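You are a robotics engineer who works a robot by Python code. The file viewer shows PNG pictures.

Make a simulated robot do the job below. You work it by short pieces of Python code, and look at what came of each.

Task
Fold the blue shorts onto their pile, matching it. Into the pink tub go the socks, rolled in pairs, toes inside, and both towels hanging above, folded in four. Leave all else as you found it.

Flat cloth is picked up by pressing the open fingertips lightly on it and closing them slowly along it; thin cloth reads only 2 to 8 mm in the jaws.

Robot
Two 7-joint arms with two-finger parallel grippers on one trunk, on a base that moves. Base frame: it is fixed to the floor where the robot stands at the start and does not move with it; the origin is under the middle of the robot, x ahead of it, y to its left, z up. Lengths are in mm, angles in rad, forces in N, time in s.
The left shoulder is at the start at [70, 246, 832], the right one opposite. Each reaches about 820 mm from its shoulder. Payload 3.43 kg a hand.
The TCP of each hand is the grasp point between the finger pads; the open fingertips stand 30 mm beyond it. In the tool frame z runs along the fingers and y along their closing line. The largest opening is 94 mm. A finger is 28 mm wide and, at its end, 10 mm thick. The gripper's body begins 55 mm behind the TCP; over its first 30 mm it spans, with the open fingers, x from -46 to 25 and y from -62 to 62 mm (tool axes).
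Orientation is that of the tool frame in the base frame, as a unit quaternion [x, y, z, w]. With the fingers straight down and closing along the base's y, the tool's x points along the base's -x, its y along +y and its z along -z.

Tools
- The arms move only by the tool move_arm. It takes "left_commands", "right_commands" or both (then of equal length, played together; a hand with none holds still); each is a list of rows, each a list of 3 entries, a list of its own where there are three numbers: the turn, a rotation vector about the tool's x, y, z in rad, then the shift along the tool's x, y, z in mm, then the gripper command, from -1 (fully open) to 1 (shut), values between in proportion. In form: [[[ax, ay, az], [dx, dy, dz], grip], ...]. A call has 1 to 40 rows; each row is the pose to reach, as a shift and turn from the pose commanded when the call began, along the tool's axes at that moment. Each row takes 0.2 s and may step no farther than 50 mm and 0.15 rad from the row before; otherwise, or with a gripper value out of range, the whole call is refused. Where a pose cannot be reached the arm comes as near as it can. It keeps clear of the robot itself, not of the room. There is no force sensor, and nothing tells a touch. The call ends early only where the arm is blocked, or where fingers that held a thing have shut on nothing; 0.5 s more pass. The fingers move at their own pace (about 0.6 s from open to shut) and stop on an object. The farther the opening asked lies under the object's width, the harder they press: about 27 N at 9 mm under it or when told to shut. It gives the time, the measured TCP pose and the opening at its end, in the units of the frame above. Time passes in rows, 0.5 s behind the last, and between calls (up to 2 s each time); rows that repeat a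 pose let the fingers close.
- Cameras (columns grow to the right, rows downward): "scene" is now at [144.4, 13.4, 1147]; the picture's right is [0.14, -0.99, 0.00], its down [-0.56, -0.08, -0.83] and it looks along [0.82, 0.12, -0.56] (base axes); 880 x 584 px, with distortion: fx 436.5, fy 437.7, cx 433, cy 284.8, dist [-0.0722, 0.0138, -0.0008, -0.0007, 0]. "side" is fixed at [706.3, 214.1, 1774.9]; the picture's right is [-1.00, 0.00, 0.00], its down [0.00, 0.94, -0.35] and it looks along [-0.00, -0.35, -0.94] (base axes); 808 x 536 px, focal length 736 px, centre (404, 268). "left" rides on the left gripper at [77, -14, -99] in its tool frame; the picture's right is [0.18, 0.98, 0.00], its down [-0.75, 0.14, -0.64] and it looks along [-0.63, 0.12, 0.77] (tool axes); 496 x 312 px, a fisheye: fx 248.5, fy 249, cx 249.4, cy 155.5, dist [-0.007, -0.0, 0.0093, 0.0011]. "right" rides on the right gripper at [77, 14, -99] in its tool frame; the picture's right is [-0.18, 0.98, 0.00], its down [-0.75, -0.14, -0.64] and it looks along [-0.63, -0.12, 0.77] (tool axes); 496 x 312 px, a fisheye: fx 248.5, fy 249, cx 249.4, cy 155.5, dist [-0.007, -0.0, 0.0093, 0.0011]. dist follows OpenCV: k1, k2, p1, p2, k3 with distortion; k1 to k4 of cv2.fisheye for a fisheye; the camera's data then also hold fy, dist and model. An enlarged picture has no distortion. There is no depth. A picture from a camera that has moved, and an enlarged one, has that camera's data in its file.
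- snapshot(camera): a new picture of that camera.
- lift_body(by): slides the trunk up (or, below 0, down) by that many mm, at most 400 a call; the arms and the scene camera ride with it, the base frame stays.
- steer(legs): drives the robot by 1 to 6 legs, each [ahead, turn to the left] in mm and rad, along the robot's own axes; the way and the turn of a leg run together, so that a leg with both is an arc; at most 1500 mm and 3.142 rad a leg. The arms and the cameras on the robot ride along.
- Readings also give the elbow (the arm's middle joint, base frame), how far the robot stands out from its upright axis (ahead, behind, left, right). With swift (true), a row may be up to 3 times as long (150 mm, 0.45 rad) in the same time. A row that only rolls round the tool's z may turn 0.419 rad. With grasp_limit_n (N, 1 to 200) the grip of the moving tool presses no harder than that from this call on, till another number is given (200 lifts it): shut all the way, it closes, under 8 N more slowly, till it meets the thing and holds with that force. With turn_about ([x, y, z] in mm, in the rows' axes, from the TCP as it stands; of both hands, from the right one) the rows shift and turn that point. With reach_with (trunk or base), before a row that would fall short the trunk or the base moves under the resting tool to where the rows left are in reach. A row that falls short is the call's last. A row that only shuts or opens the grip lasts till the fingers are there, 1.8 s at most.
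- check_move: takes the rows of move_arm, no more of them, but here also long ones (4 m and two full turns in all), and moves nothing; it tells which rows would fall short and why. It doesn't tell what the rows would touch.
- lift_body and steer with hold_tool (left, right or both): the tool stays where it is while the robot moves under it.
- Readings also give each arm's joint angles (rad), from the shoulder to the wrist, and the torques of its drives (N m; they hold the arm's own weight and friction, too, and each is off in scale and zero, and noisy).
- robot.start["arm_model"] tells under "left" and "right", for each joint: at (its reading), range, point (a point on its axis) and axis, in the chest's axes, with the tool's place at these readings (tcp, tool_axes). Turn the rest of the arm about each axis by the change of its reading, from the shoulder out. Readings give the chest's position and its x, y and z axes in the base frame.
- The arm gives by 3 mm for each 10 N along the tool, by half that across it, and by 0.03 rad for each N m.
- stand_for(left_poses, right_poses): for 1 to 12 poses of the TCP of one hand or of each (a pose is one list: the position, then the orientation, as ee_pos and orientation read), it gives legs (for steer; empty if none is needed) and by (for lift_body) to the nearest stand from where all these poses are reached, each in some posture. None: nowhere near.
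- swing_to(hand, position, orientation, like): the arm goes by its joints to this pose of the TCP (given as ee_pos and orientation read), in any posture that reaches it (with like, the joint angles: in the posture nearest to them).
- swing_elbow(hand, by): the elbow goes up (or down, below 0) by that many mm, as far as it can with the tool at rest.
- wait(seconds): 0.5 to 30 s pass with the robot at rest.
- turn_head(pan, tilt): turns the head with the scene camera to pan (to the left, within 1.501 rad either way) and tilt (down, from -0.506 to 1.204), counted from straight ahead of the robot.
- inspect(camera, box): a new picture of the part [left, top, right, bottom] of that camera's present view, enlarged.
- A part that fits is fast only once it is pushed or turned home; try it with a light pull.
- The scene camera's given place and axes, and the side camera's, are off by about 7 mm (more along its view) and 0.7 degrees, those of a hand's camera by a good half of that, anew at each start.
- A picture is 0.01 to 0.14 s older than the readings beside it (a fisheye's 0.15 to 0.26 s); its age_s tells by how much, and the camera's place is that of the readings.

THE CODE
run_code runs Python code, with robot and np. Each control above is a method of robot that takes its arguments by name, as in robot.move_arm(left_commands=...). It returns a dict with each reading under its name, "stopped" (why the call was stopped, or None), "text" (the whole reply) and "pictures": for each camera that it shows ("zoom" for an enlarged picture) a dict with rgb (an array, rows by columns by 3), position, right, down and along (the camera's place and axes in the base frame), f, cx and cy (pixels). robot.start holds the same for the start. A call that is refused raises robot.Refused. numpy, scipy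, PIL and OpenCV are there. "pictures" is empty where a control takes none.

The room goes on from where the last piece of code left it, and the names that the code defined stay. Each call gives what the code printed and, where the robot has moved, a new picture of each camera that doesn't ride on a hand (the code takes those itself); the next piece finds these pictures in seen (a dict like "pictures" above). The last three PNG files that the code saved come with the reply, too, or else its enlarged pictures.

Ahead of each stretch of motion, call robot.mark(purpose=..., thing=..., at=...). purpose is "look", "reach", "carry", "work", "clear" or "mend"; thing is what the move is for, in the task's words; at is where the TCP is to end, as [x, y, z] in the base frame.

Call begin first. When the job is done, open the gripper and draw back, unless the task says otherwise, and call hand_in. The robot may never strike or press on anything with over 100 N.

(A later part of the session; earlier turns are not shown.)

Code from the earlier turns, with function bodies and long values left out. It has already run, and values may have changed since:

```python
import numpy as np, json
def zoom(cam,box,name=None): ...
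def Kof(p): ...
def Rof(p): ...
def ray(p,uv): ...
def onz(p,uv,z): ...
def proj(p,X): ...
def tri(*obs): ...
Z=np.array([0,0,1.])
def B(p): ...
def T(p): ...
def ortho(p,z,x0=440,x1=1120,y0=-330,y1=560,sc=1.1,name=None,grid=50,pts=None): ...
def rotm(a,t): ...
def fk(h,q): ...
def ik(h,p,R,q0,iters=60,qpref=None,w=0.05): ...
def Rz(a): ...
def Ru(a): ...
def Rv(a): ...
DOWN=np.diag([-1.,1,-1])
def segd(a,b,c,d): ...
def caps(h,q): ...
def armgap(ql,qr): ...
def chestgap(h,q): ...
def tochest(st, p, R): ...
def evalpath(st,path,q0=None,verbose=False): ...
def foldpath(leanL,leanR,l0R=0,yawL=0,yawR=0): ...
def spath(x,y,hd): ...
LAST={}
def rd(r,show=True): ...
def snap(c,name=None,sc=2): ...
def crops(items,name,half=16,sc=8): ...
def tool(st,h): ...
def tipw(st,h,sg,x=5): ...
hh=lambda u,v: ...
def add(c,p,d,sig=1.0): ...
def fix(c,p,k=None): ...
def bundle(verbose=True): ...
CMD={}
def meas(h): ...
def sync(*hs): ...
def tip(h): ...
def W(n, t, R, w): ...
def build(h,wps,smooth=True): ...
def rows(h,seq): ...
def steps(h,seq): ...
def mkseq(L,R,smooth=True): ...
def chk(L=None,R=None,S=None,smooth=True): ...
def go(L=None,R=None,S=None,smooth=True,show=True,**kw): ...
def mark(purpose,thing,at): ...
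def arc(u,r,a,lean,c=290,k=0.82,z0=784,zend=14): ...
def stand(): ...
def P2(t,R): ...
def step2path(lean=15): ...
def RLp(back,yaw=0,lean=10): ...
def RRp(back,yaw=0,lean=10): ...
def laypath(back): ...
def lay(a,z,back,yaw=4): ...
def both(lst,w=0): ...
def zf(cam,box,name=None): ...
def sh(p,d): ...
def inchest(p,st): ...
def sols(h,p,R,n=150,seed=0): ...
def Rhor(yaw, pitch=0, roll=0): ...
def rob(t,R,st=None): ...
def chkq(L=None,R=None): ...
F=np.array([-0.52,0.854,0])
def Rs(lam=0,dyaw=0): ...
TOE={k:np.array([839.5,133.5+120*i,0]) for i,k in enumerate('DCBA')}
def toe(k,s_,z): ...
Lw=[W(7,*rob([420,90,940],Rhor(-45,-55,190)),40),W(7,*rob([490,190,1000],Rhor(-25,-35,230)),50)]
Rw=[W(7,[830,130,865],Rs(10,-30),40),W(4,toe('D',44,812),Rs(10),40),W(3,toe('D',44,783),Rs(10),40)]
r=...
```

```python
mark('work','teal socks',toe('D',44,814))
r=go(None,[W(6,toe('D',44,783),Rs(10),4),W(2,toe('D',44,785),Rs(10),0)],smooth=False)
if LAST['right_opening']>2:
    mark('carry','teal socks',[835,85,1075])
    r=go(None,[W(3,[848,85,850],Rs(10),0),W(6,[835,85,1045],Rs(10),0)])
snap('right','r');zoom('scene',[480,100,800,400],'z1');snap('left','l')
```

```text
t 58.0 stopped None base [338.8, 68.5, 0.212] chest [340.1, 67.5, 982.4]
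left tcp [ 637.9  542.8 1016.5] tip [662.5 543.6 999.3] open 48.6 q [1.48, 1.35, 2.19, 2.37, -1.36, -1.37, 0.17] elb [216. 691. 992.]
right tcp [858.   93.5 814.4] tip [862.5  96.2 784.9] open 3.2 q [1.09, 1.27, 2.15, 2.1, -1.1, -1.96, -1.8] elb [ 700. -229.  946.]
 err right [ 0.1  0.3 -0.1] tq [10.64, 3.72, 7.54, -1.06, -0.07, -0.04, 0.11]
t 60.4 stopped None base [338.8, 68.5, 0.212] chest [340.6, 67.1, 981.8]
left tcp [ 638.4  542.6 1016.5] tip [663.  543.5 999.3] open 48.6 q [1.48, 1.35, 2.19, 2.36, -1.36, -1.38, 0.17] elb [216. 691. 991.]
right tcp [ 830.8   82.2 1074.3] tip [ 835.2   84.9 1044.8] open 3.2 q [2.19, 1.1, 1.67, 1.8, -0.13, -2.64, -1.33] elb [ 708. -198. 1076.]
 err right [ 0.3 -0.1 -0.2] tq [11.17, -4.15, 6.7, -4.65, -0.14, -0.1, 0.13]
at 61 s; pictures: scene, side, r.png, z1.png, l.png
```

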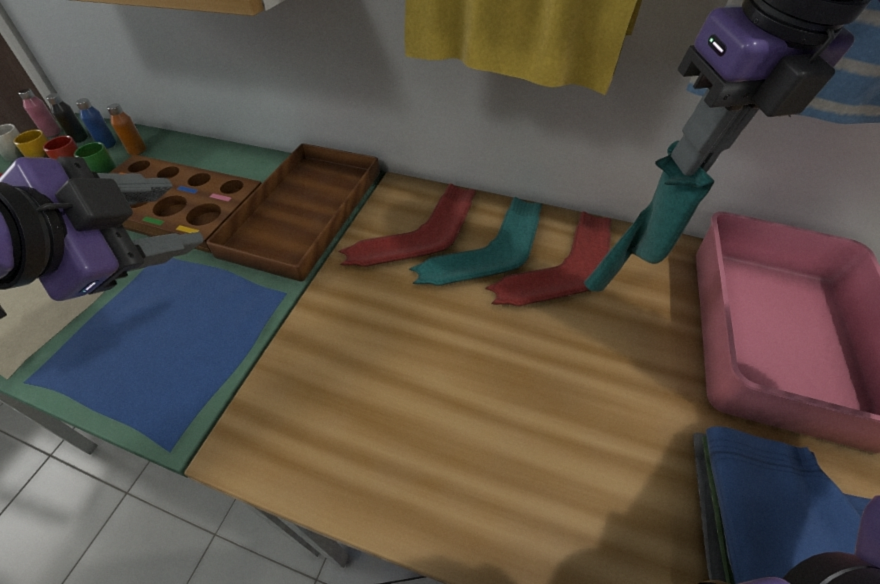

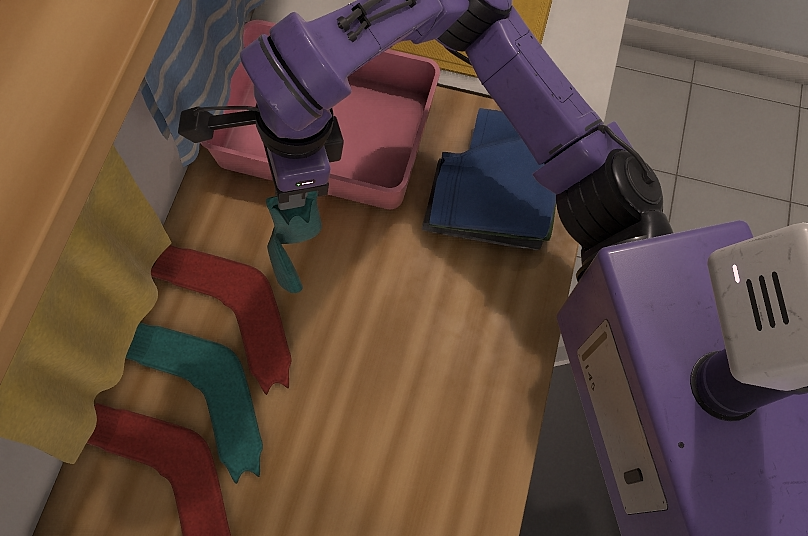

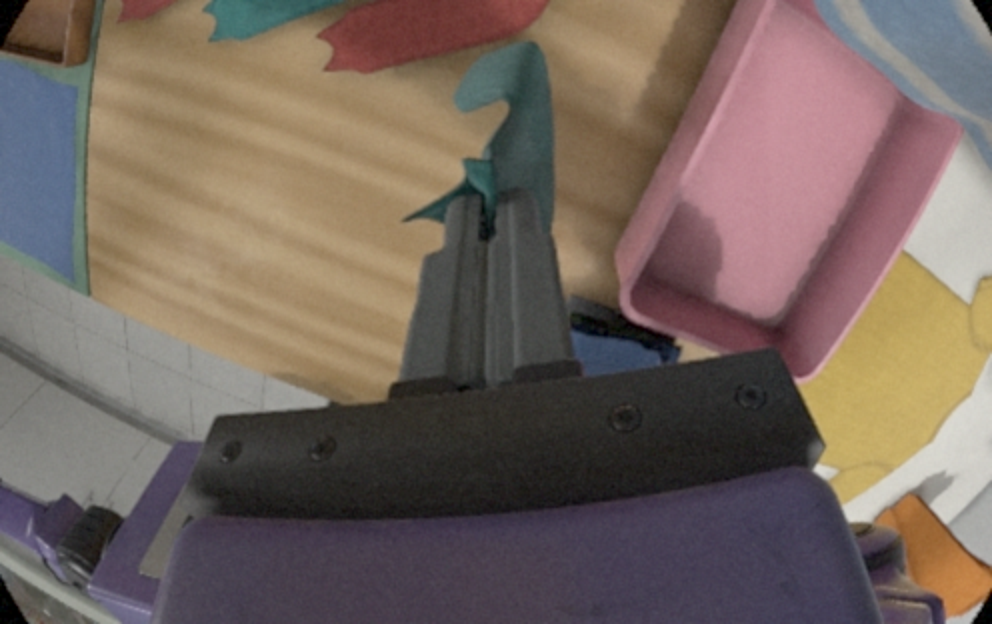

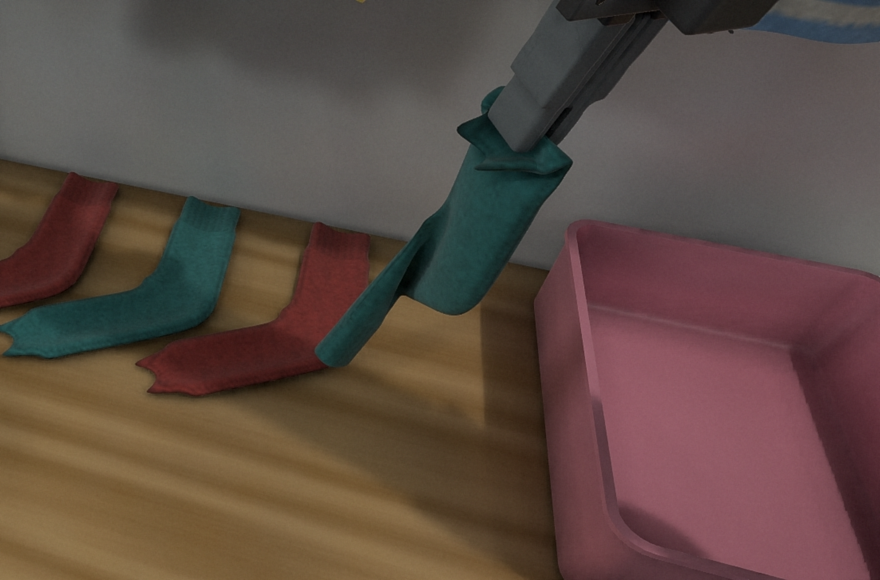

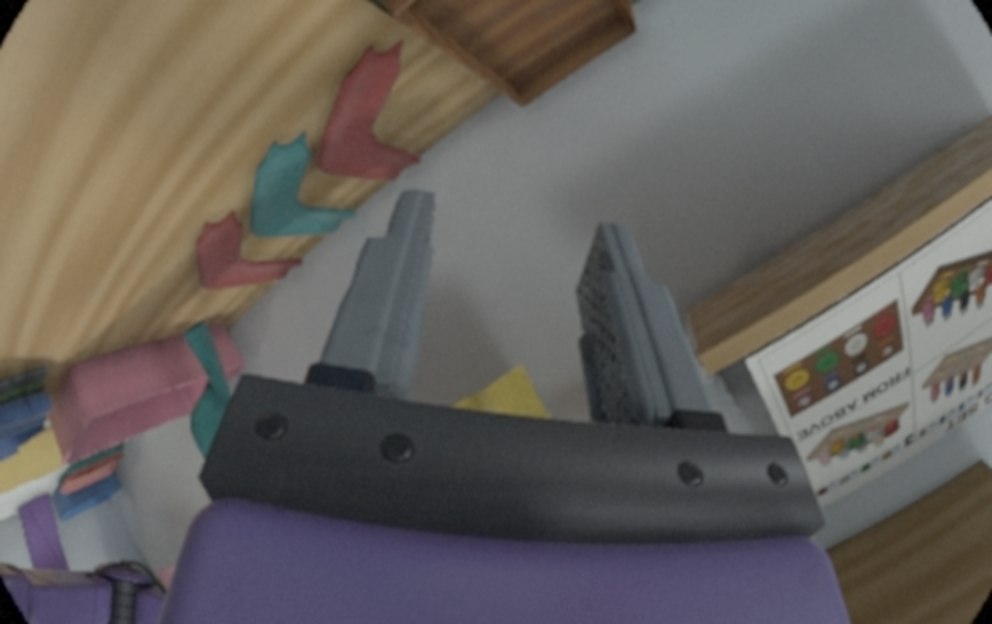

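```python
mark('carry','teal socks',toe('B',62,822))
r=go(None,[W(3,[848,140,985],Rs(10),0),W(4,[866,245,885],Rs(10),0),W(3,toe('B',70,820),Rs(10),0),W(2,toe('B',62,792),Rs(10),0)])
snap('right','r');zoom('scene',[380,180,680,340],'z1')
```

```text
t 64.4 stopped None base [338.8, 68.5, 0.212] chest [340.2, 67.4, 982.9]
left tcp [ 638.1  542.7 1016.4] tip [662.7 543.6 999.2] open 48.6 q [1.5, 1.36, 2.17, 2.37, -1.37, -1.36, 0.17] elb [215. 690. 994.]
right tcp [867.4 317.8 822.1] tip [871.9 320.5 792.6] open 3.2 q [1.54, 0.54, 1.68, 1.55, -1.13, -1.9, -1.61] elb [776. -27. 978.]
 err right [ 0.2 -0.   0.6] tq [17.1, 0.69, 9.16, -1.35, -0.35, -0.03, 0.08]
at 65 s; pictures: scene, side, r.png, z1.png
```

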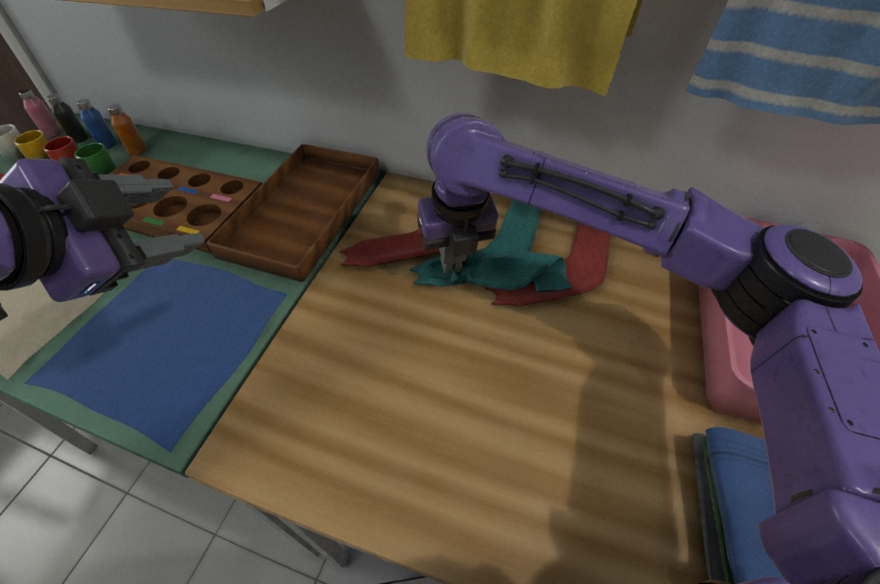

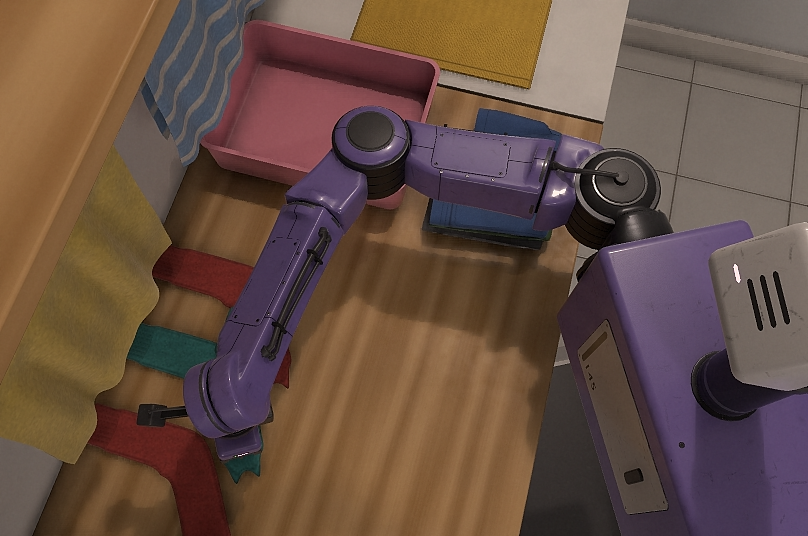

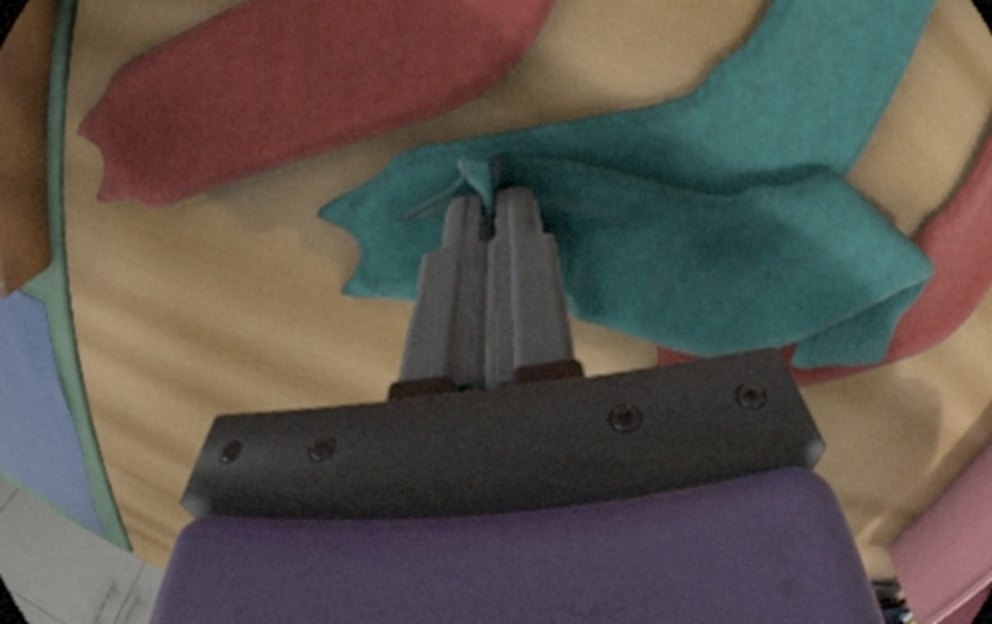

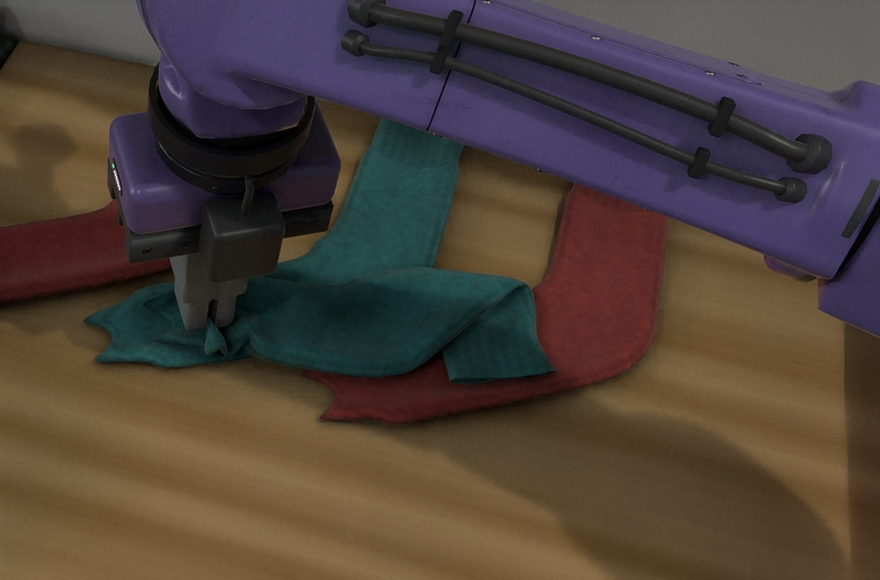

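```python
mark('work','teal socks',toe('B',44,818))
r=go(None,[W(1,toe('B',60,788),Rs(10),0),W(5,toe('B',44,788),Rs(10),42)],smooth=False)
snap('right','r');zoom('scene',[390,220,530,310],'z1')
```

```text
t 66.2 stopped None base [338.8, 68.5, 0.212] chest [340.3, 67.5, 982.9]
left tcp [ 638.2  542.8 1016.4] tip [662.7 543.7 999.2] open 48.6 q [1.5, 1.36, 2.17, 2.37, -1.37, -1.36, 0.17] elb [215. 690. 994.]
right tcp [857.6 333.6 817.7] tip [862.2 336.3 788.2] open 41.9 q [1.55, 0.5, 1.66, 1.52, -1.14, -1.88, -1.59] elb [776. -14. 979.]
 err right [-0.3  0.4  0.2] tq [18.39, 0.22, 8.77, -1.77, -0.22, 0.08, -0.01]
at 66 s; pictures: scene, side, r.png, z1.png
```

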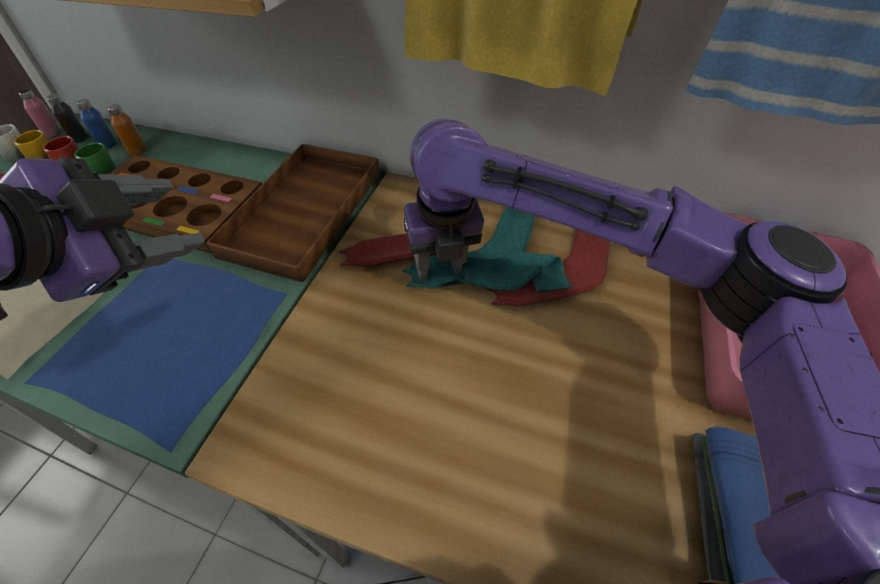

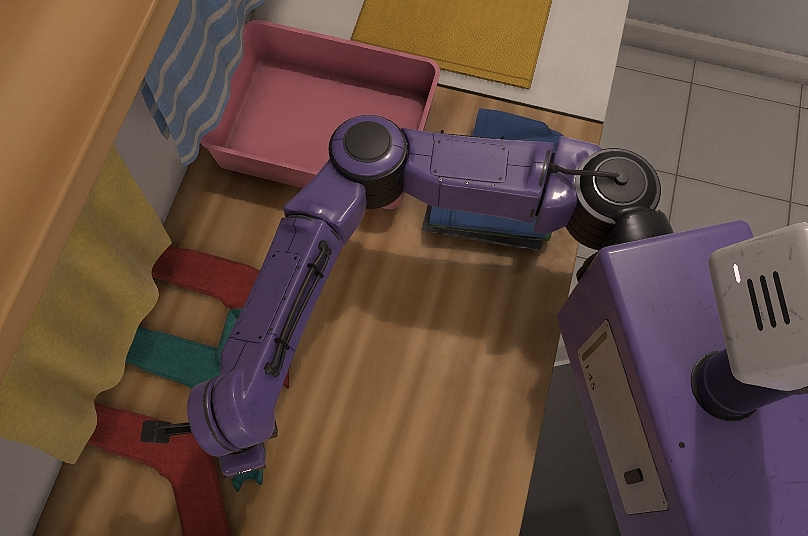

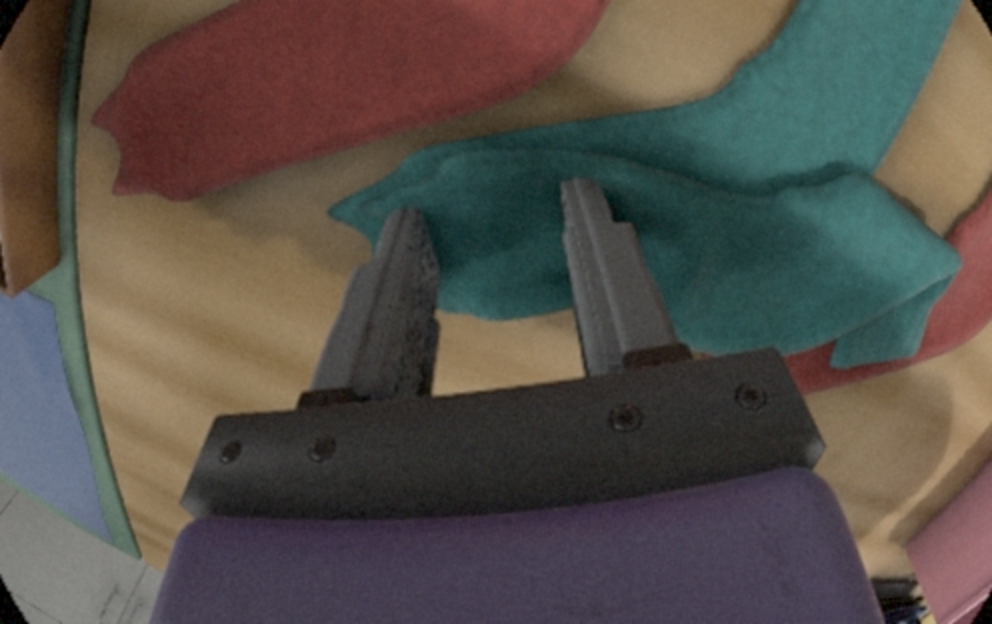

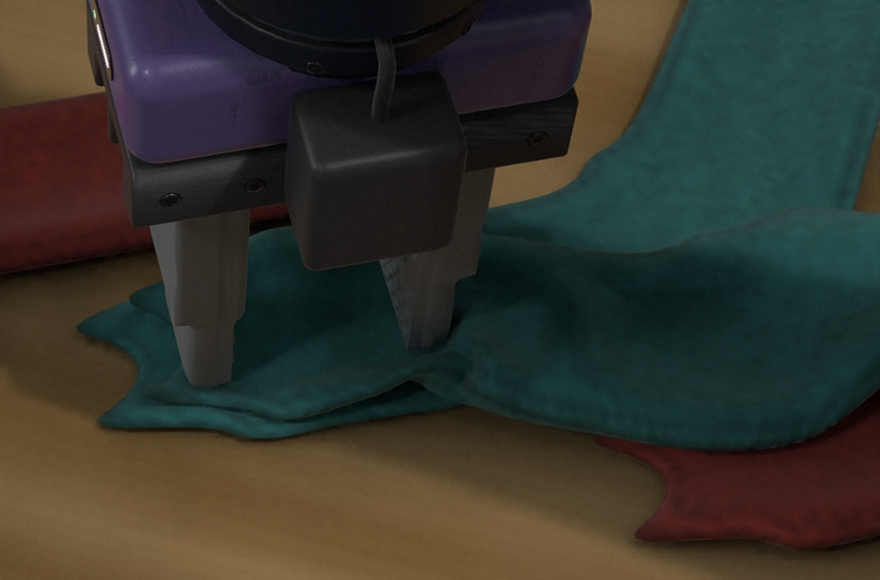

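```python
mark('work','teal socks',toe('B',43,815))
r=go(None,[W(1,toe('B',43,784.5),Rs(10),42),W(6,toe('B',43,784.5),Rs(10),6),W(2,toe('B',43,787),Rs(10),0)],smooth=False)
Pw,Rw0=rob([500,-20,1040],Rhor(-40));dW=Rw0[:,2];yawW=np.degrees(np.arctan2(dW[1],dW[0]))
RH=Rz(180+yawW)@DOWN
print(Pw,dW,yawW,RH)
Lw=[W(9,*rob([495,90,1025],Rhor(-33,-15,305)),60),W(7,Pw,Rw0,70)]
Rw=[W(4,[828,322,860],Rs(8),0),W(5,[812,325,985],Rs(4,-22),0),W(7,Pw+45*dW+18*Z,RH,0)]
r=chk(Lw,Rw)
print(chkq(Lw+[W(2,Pw,Rw0,70)],Rw+[W(2,Pw-29*dW+18*Z,RH,0)]))
snap('right','r')
```

```text
t 68.3 stopped None base [338.8, 68.5, 0.212] chest [340.2, 67.4, 982.8]
left tcp [ 638.   542.8 1016.5] tip [662.6 543.6 999.3] open 48.6 q [1.5, 1.36, 2.17, 2.37, -1.37, -1.36, 0.17] elb [215. 690. 994.]
right tcp [856.9 334.5 816.4] tip [861.4 337.1 786.9] open 4.9 q [1.55, 0.49, 1.66, 1.53, -1.14, -1.88, -1.59] elb [775. -13. 979.]
 err right [-0.5  0.4 -0.1] tq [17.19, 0.03, 7.96, -1.5, -0.03, -0.05, 0.1]
[ 766.55  360.62 1040.  ] [ 0.97 -0.23  0.  ] -13.147306551728672 [[ 0.97 -0.23  0.  ]
 [-0.23 -0.97  0.  ]
 [ 0.    0.   -1.  ]]
{'left': (16, (np.float64(16.9), 0.157)), 'right': (16, (np.float64(28.6), 0.078))}
every row is in reach
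every row is in reach
at 69 s; pictures: scene, side, r.png
```

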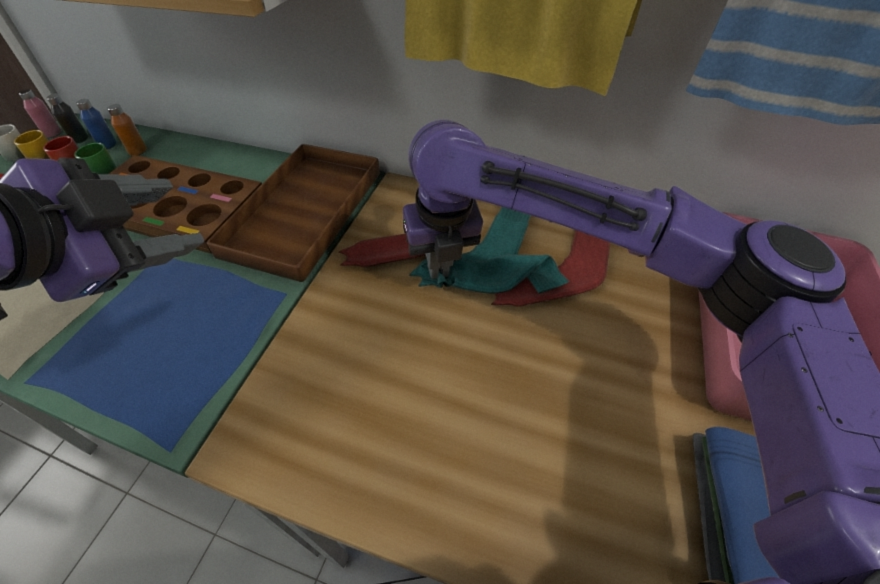

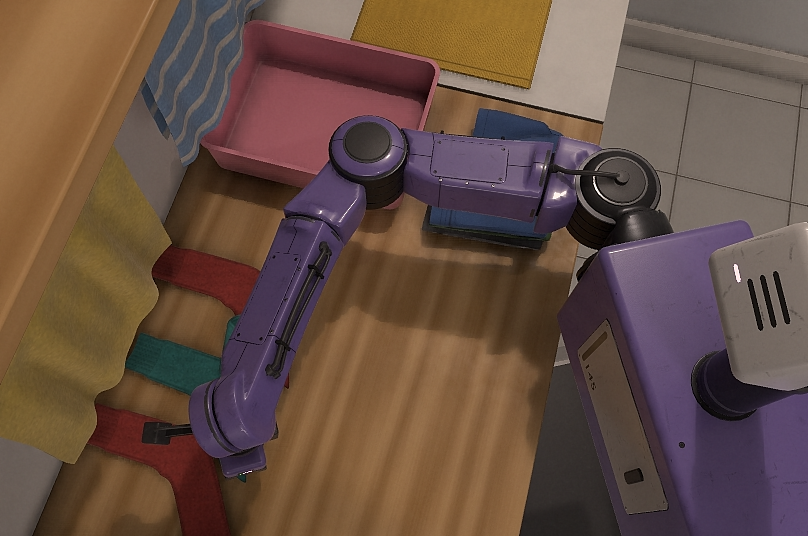

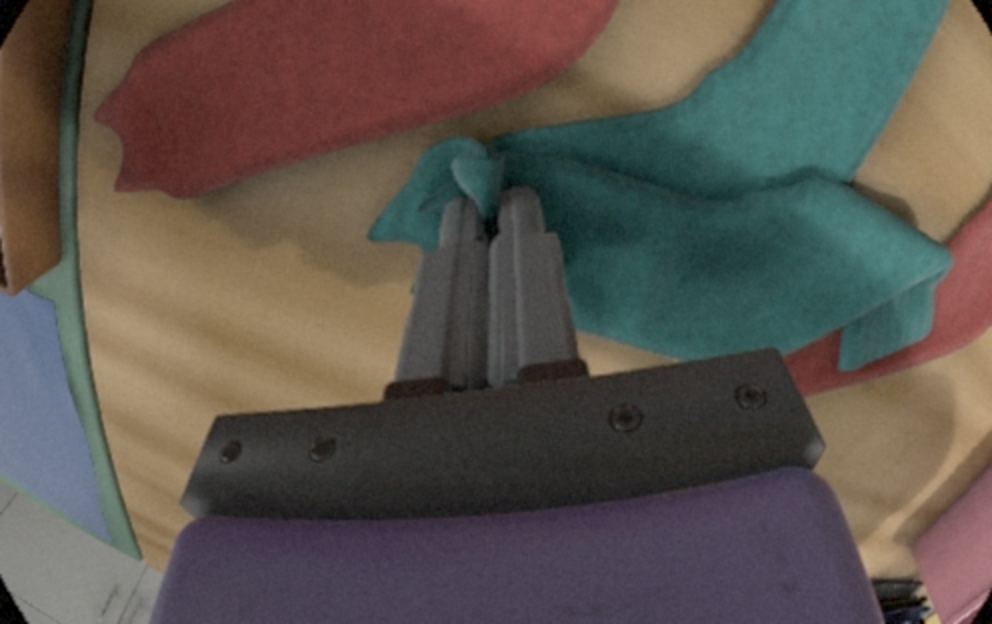

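```python
Lw=[W(10,*rob([495,90,1025],Rhor(-33,-15,305)),60),W(8,Pw,Rw0,70)]
Rw=[W(5,[828,322,860],Rs(8),0),W(5,[812,325,985],Rs(4,-22),0),W(7,Pw+45*dW+18*Z,RH,0)]
mark('carry','teal socks',Pw+45*dW+48*Z)
r=go(Lw,Rw)
robot.wait(seconds=0.5)
snap('right','r');snap('left','l');zoom('scene',[260,120,560,400],'z1')
```

```text
t 73.1 stopped None base [338.8, 68.5, 0.212] chest [340.4, 67.4, 982.2]
left tcp [ 737.4  367.4 1039.7] tip [ 766.7  360.6 1039.7] open 71.0 q [1.47, 0.85, 1.87, 2.36, -2.58, -0.97, -1.59] elb [362. 678. 969.]
right tcp [ 810.   350.7 1088.3] tip [ 810.   350.6 1058.3] open 4.5 q [2.25, 0.14, 1.35, 0.93, -0.04, -2.41, -0.72] elb [ 696.   58. 1160.]
 err left [ 0.1 -0.1 -0.3] tq [9.99, -0.83, 8.7, -0.61, -0.67, 0.19, 0.01]
 err right [-0.4  0.3  0.3] tq [16.56, 3.02, 5.48, -6.3, -0.17, 0.04, 0.07]
at 74 s; pictures: scene, side, r.png, l.png, z1.png
```

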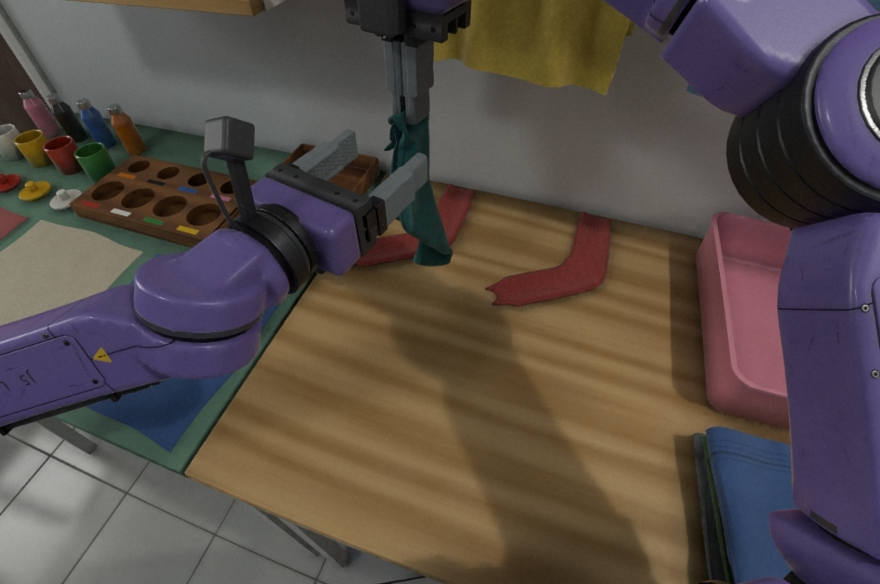

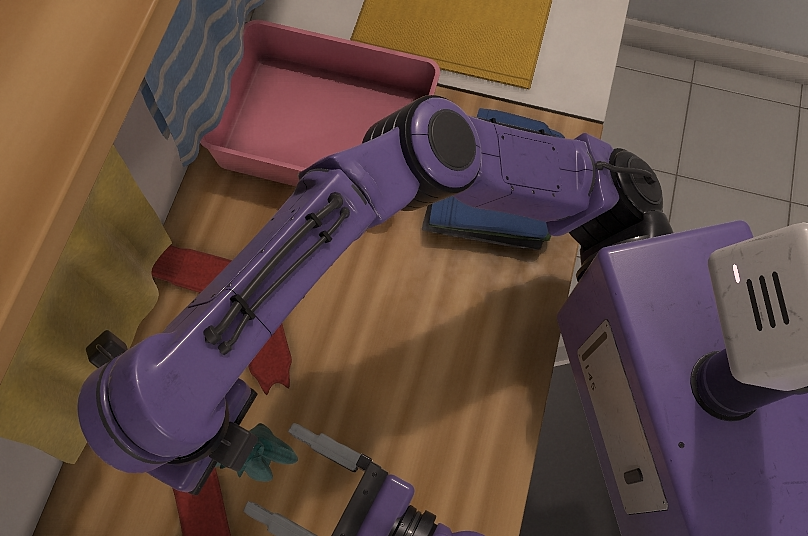

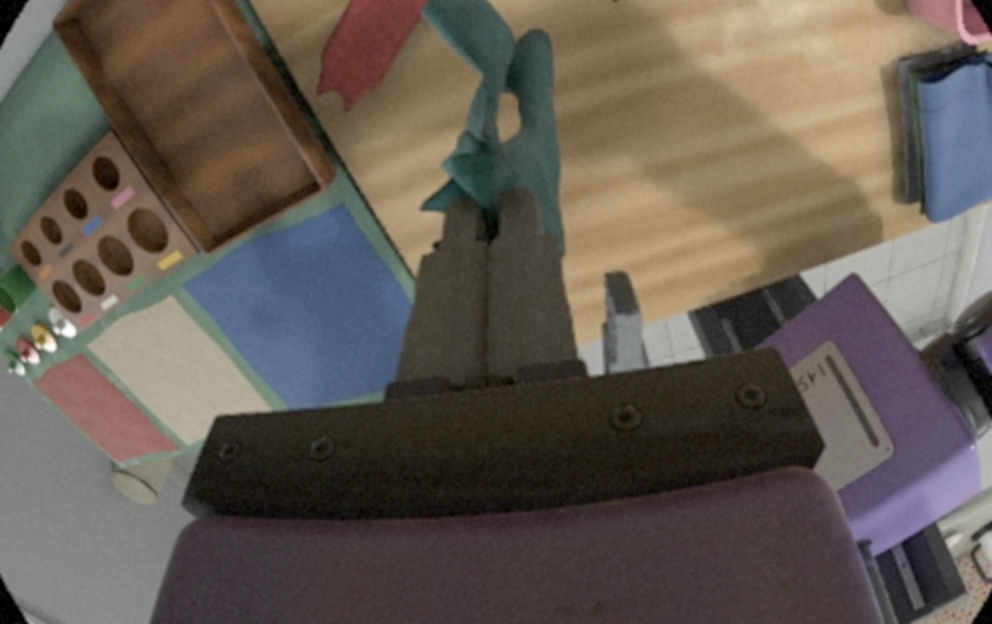

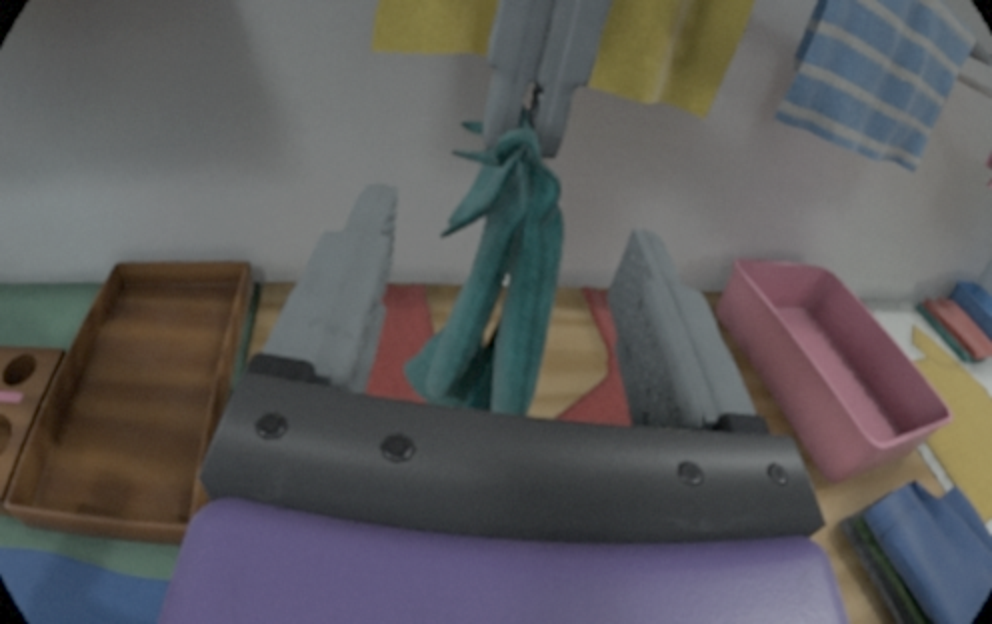

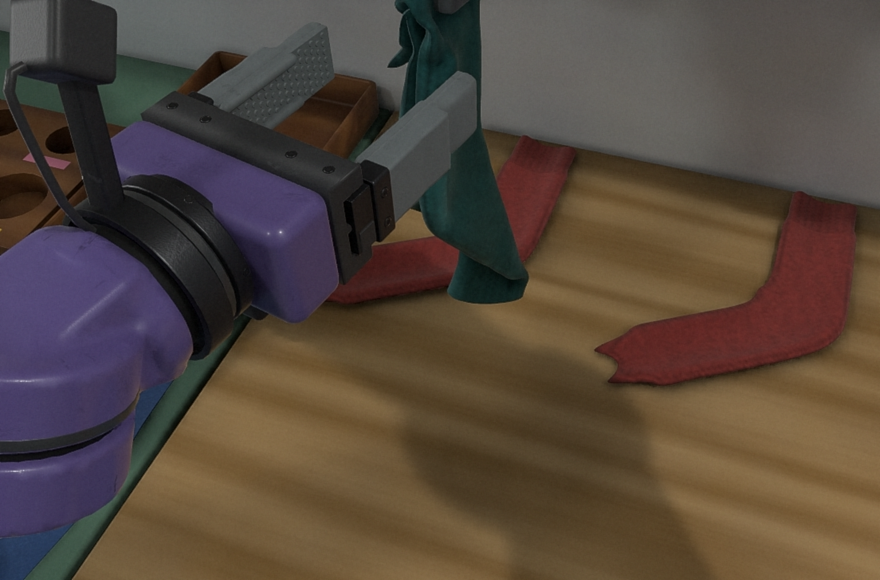

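```python
def windseq(total,step=22,pitch=lambda a:0,yaw=lambda a:0,P=lambda a:Pw,a0=0,w=0):
    n=int(np.ceil(abs(total-a0)/step))
    return [W(1,P(a),Rhor(yawW+yaw(a),pitch(a),-a),w) for a in np.linspace(a0,total,n+1)[1:]]
for tot in (480,560,640):
    print(tot,chkq(windseq(tot))[:200])
zoom('scene',[340,90,480,280],'z1');zoom('left',[180,30,330,220],'z2');zoom('side',[200,390,340,510],'z3')
```

```text
480 left hand would fall short: row 9, 10 (row 9: joint 5, 7 at its end (1 is at the shoulder); short by 0.0 mm and 0.681 rad; another posture of the arm reaches the last pose; with reach_with the robot l
560 left hand would fall short: row 9, 10, 11, 26 (row 9: joint 5, 7 at its end (1 is at the shoulder); short by 0.0 mm and 0.733 rad; another posture of the arm reaches the last pose; with reach_with the
640 left hand would fall short: row 9, 10, 11, 26, 27, 28 (row 9: joint 5, 7 at its end (1 is at the shoulder); short by 1.0 mm and 0.75 rad; another posture of the arm reaches the last pose; with reach_w
at 74 s; pictures: scene, side, z1.png, z2.png, z3.png
```

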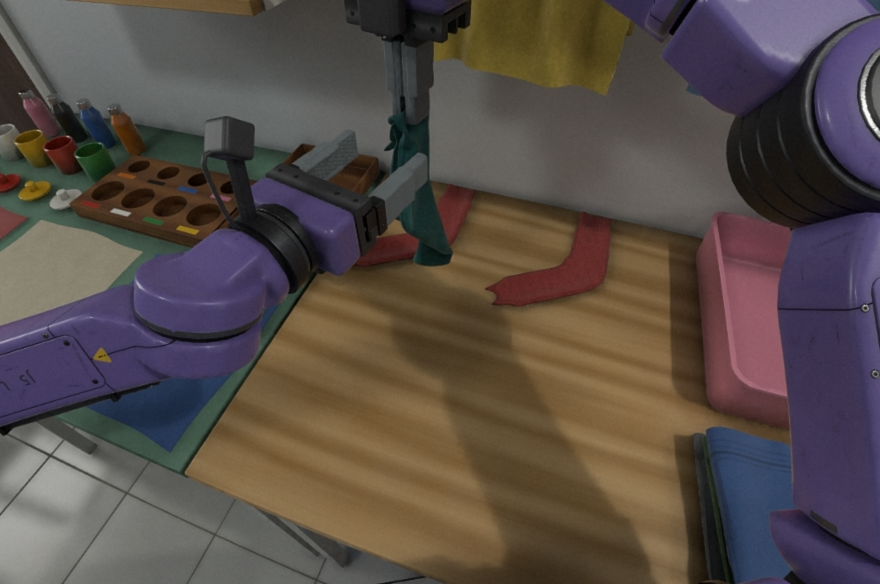

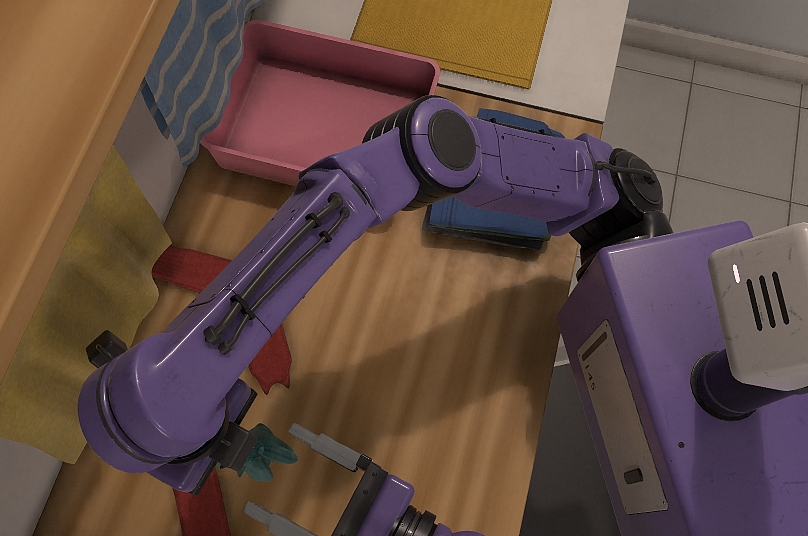

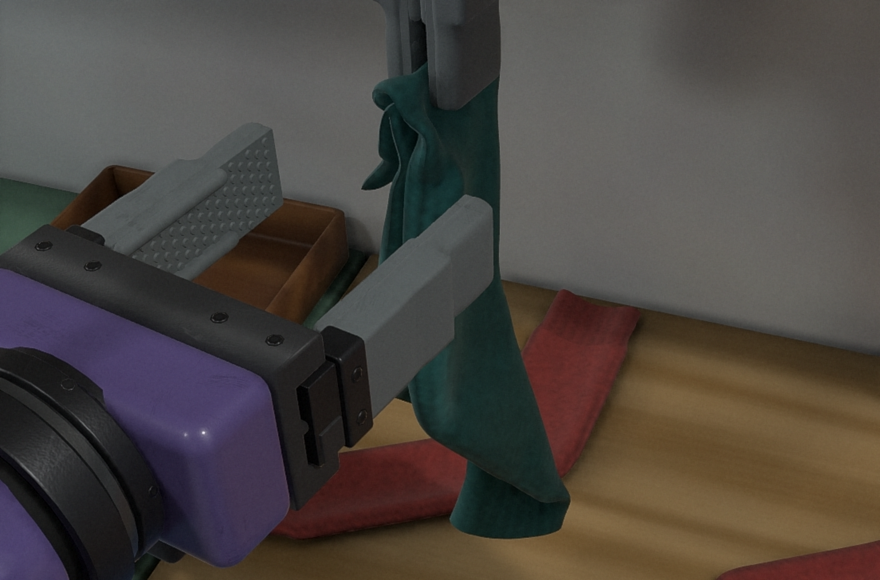

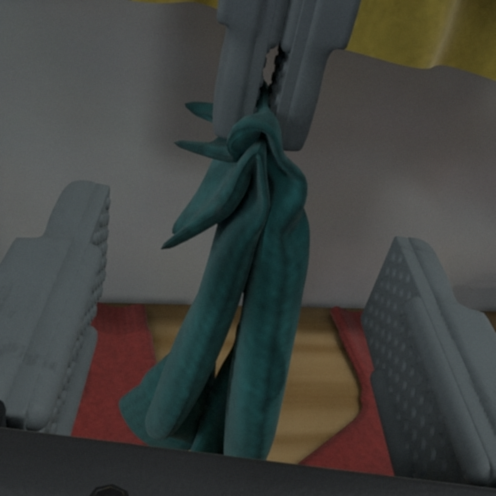

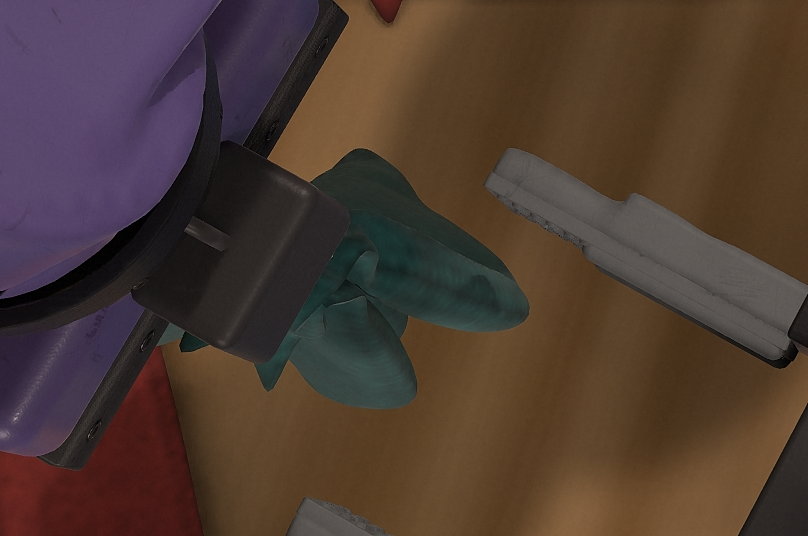

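```python
def rollrows(total,step=22,g=1.0):
    n=int(np.ceil(abs(total)/step));return [[[0,0,float(-np.radians(a))],[0,0,0],g] for a in np.linspace(0,total,n+1)[1:]]
for tot in (260,340,420,500,600):
    try: print(tot,robot.check_move(left_commands=rollrows(tot))['text'][:260])
    except Exception as e: print(tot,e)
```

```text
260 every row is in reach
340 left hand would fall short: row 15, 16 (row 15: joint 3, 7 at its end (1 is at the shoulder); short by 1.0 mm and 0.209 rad; another posture of the arm reaches the last pose; with reach_with the robot looks for a place from which the rows are in reach)
420 -7.3303828583761845 is not a number from -6.98132 to 6.98132
500 -7.208968649541796 is not a number from -6.98132 to 6.98132
600 -7.10598338311977 is not a number from -6.98132 to 6.98132
at 74 s; pictures: scene, side
```

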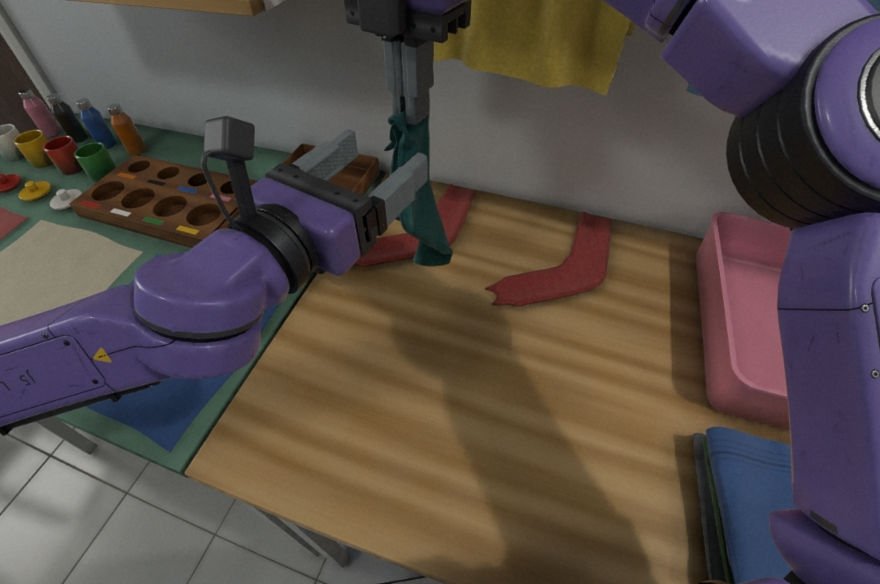

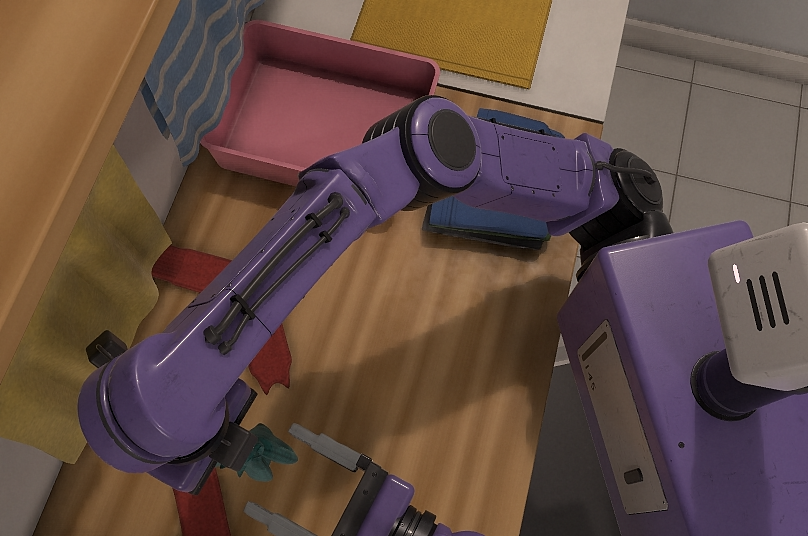

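```python
q0=np.array(LAST['left_joint angles']);st=stand()
def simwind(Pf,yawf,pitchf,total,verbose=False):
    q=q0.copy()
    for a in np.arange(10,total+1,10):
        t,R=Pf(a),Rhor(yawf(a),pitchf(a),-a)
        q,e=ik('left',np.array(t)-[0,0,st[3]]-30*R[:,2],R,q,w=0.08)
        if verbose and a%40==0: print(a,q.round(2),fk('left',q)[2][3].round()+[0,0,982],round(e,1))
        if e>3: return a
    return total
ip=lambda xs,ys:(lambda a:np.interp(a,xs,ys))
for yend,pend in [(-80,[500,-20,1040]),(-95,[500,-20,1040]),(-95,[500,20,1020]),(-105,[480,20,1020]),(-90,[520,40,1000])]:
    Pf=lambda a:[np.interp(a,[120,330],[[500,-20,1040][i],pend[i]]) for i in range(3)]
    print(yend,pend,simwind(Pf,ip([120,330],[-40,yend]),lambda a:0,640))
pend=[500,0,1030];Pf=lambda a:[np.interp(a,[120,330],[[500,-20,1040][i],pend[i]]) for i in range(3)]
simwind(Pf,ip([120,330],[-40,-95]),lambda a:0,640,True)
```

```text
-80 [500, -20, 1040] 470
-95 [500, -20, 1040] 460
-95 [500, 20, 1020] 460
-105 [480, 20, 1020] 450
-90 [520, 40, 1000] 460
40 [ 1.33  0.82  2.    2.36 -2.55 -1.   -1.  ] [284. 439. 942.] 0.1
80 [ 1.22  0.78  2.1   2.36 -2.53 -1.03 -0.38] [285. 431. 919.] 0.1
120 [ 1.14  0.74  2.17  2.36 -2.51 -1.05  0.25] [286. 424. 902.] 0.1
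160 [ 1.11  0.85  2.22  2.31 -2.33 -0.72  0.64] [266. 447. 905.] 0.1
200 [ 1.23  0.95  2.09  2.22 -1.93 -0.4   0.87] [253. 467. 934.] 0.1
240 [ 1.32  0.98  2.    2.09 -0.92 -0.36  0.58] [251. 471. 948.] 0.0
280 [ 1.37  0.94  1.95  1.94 -0.33 -0.6   0.83] [261. 464. 954.] 0.0
320 [ 1.53  0.89  1.75  1.77  0.07 -0.87  1.32] [274. 453. 980.] 0.0
360 [ 1.71  0.88  1.53  1.72  0.3  -0.95  1.89] [ 276.  450. 1010.] 0.0
400 [ 1.9   0.86  1.3   1.72  0.51 -0.97  2.45] [ 272.  447. 1042.] 0.0
440 [ 2.16  0.77  0.96  1.72  0.85 -1.05  2.96] [ 266.  431. 1093.] 0.1
at 74 s; pictures: none, as the robot has not moved
```

```python
mark('carry','teal socks',Pw-20*dW+47*Z)
r=go([W(5,Pw,Rw0,70)],[W(5,Pw-20*dW+17*Z,RH,0)])
snap('left','l');zoom('scene',[300,90,480,280],'z1')
```

```text
t 75.4 stopped None base [338.8, 68.5, 0.212] chest [340.4, 67.4, 983.0]
left tcp [ 737.4  367.5 1039.7] tip [ 766.6  360.7 1039.7] open 71.0 q [1.47, 0.85, 1.87, 2.36, -2.59, -0.97, -1.59] elb [361. 678. 969.]
right tcp [ 746.7  365.8 1087.1] tip [ 746.8  365.8 1057.1] open 4.5 q [2.3, 0.14, 1.39, 1.11, -0.04, -2.32, -0.61] elb [ 688.   53. 1173.]
 err left [ 0.1  0.  -0.3] tq [10.26, -0.78, 8.62, -0.67, -0.7, 0.11, -0.01]
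 err right [-0.3  0.6  0.1] tq [14.68, 3.35, 5.71, -6.64, -0.05, -0.07, 0.06]
at 76 s; pictures: scene, side, l.png, z1.png
```

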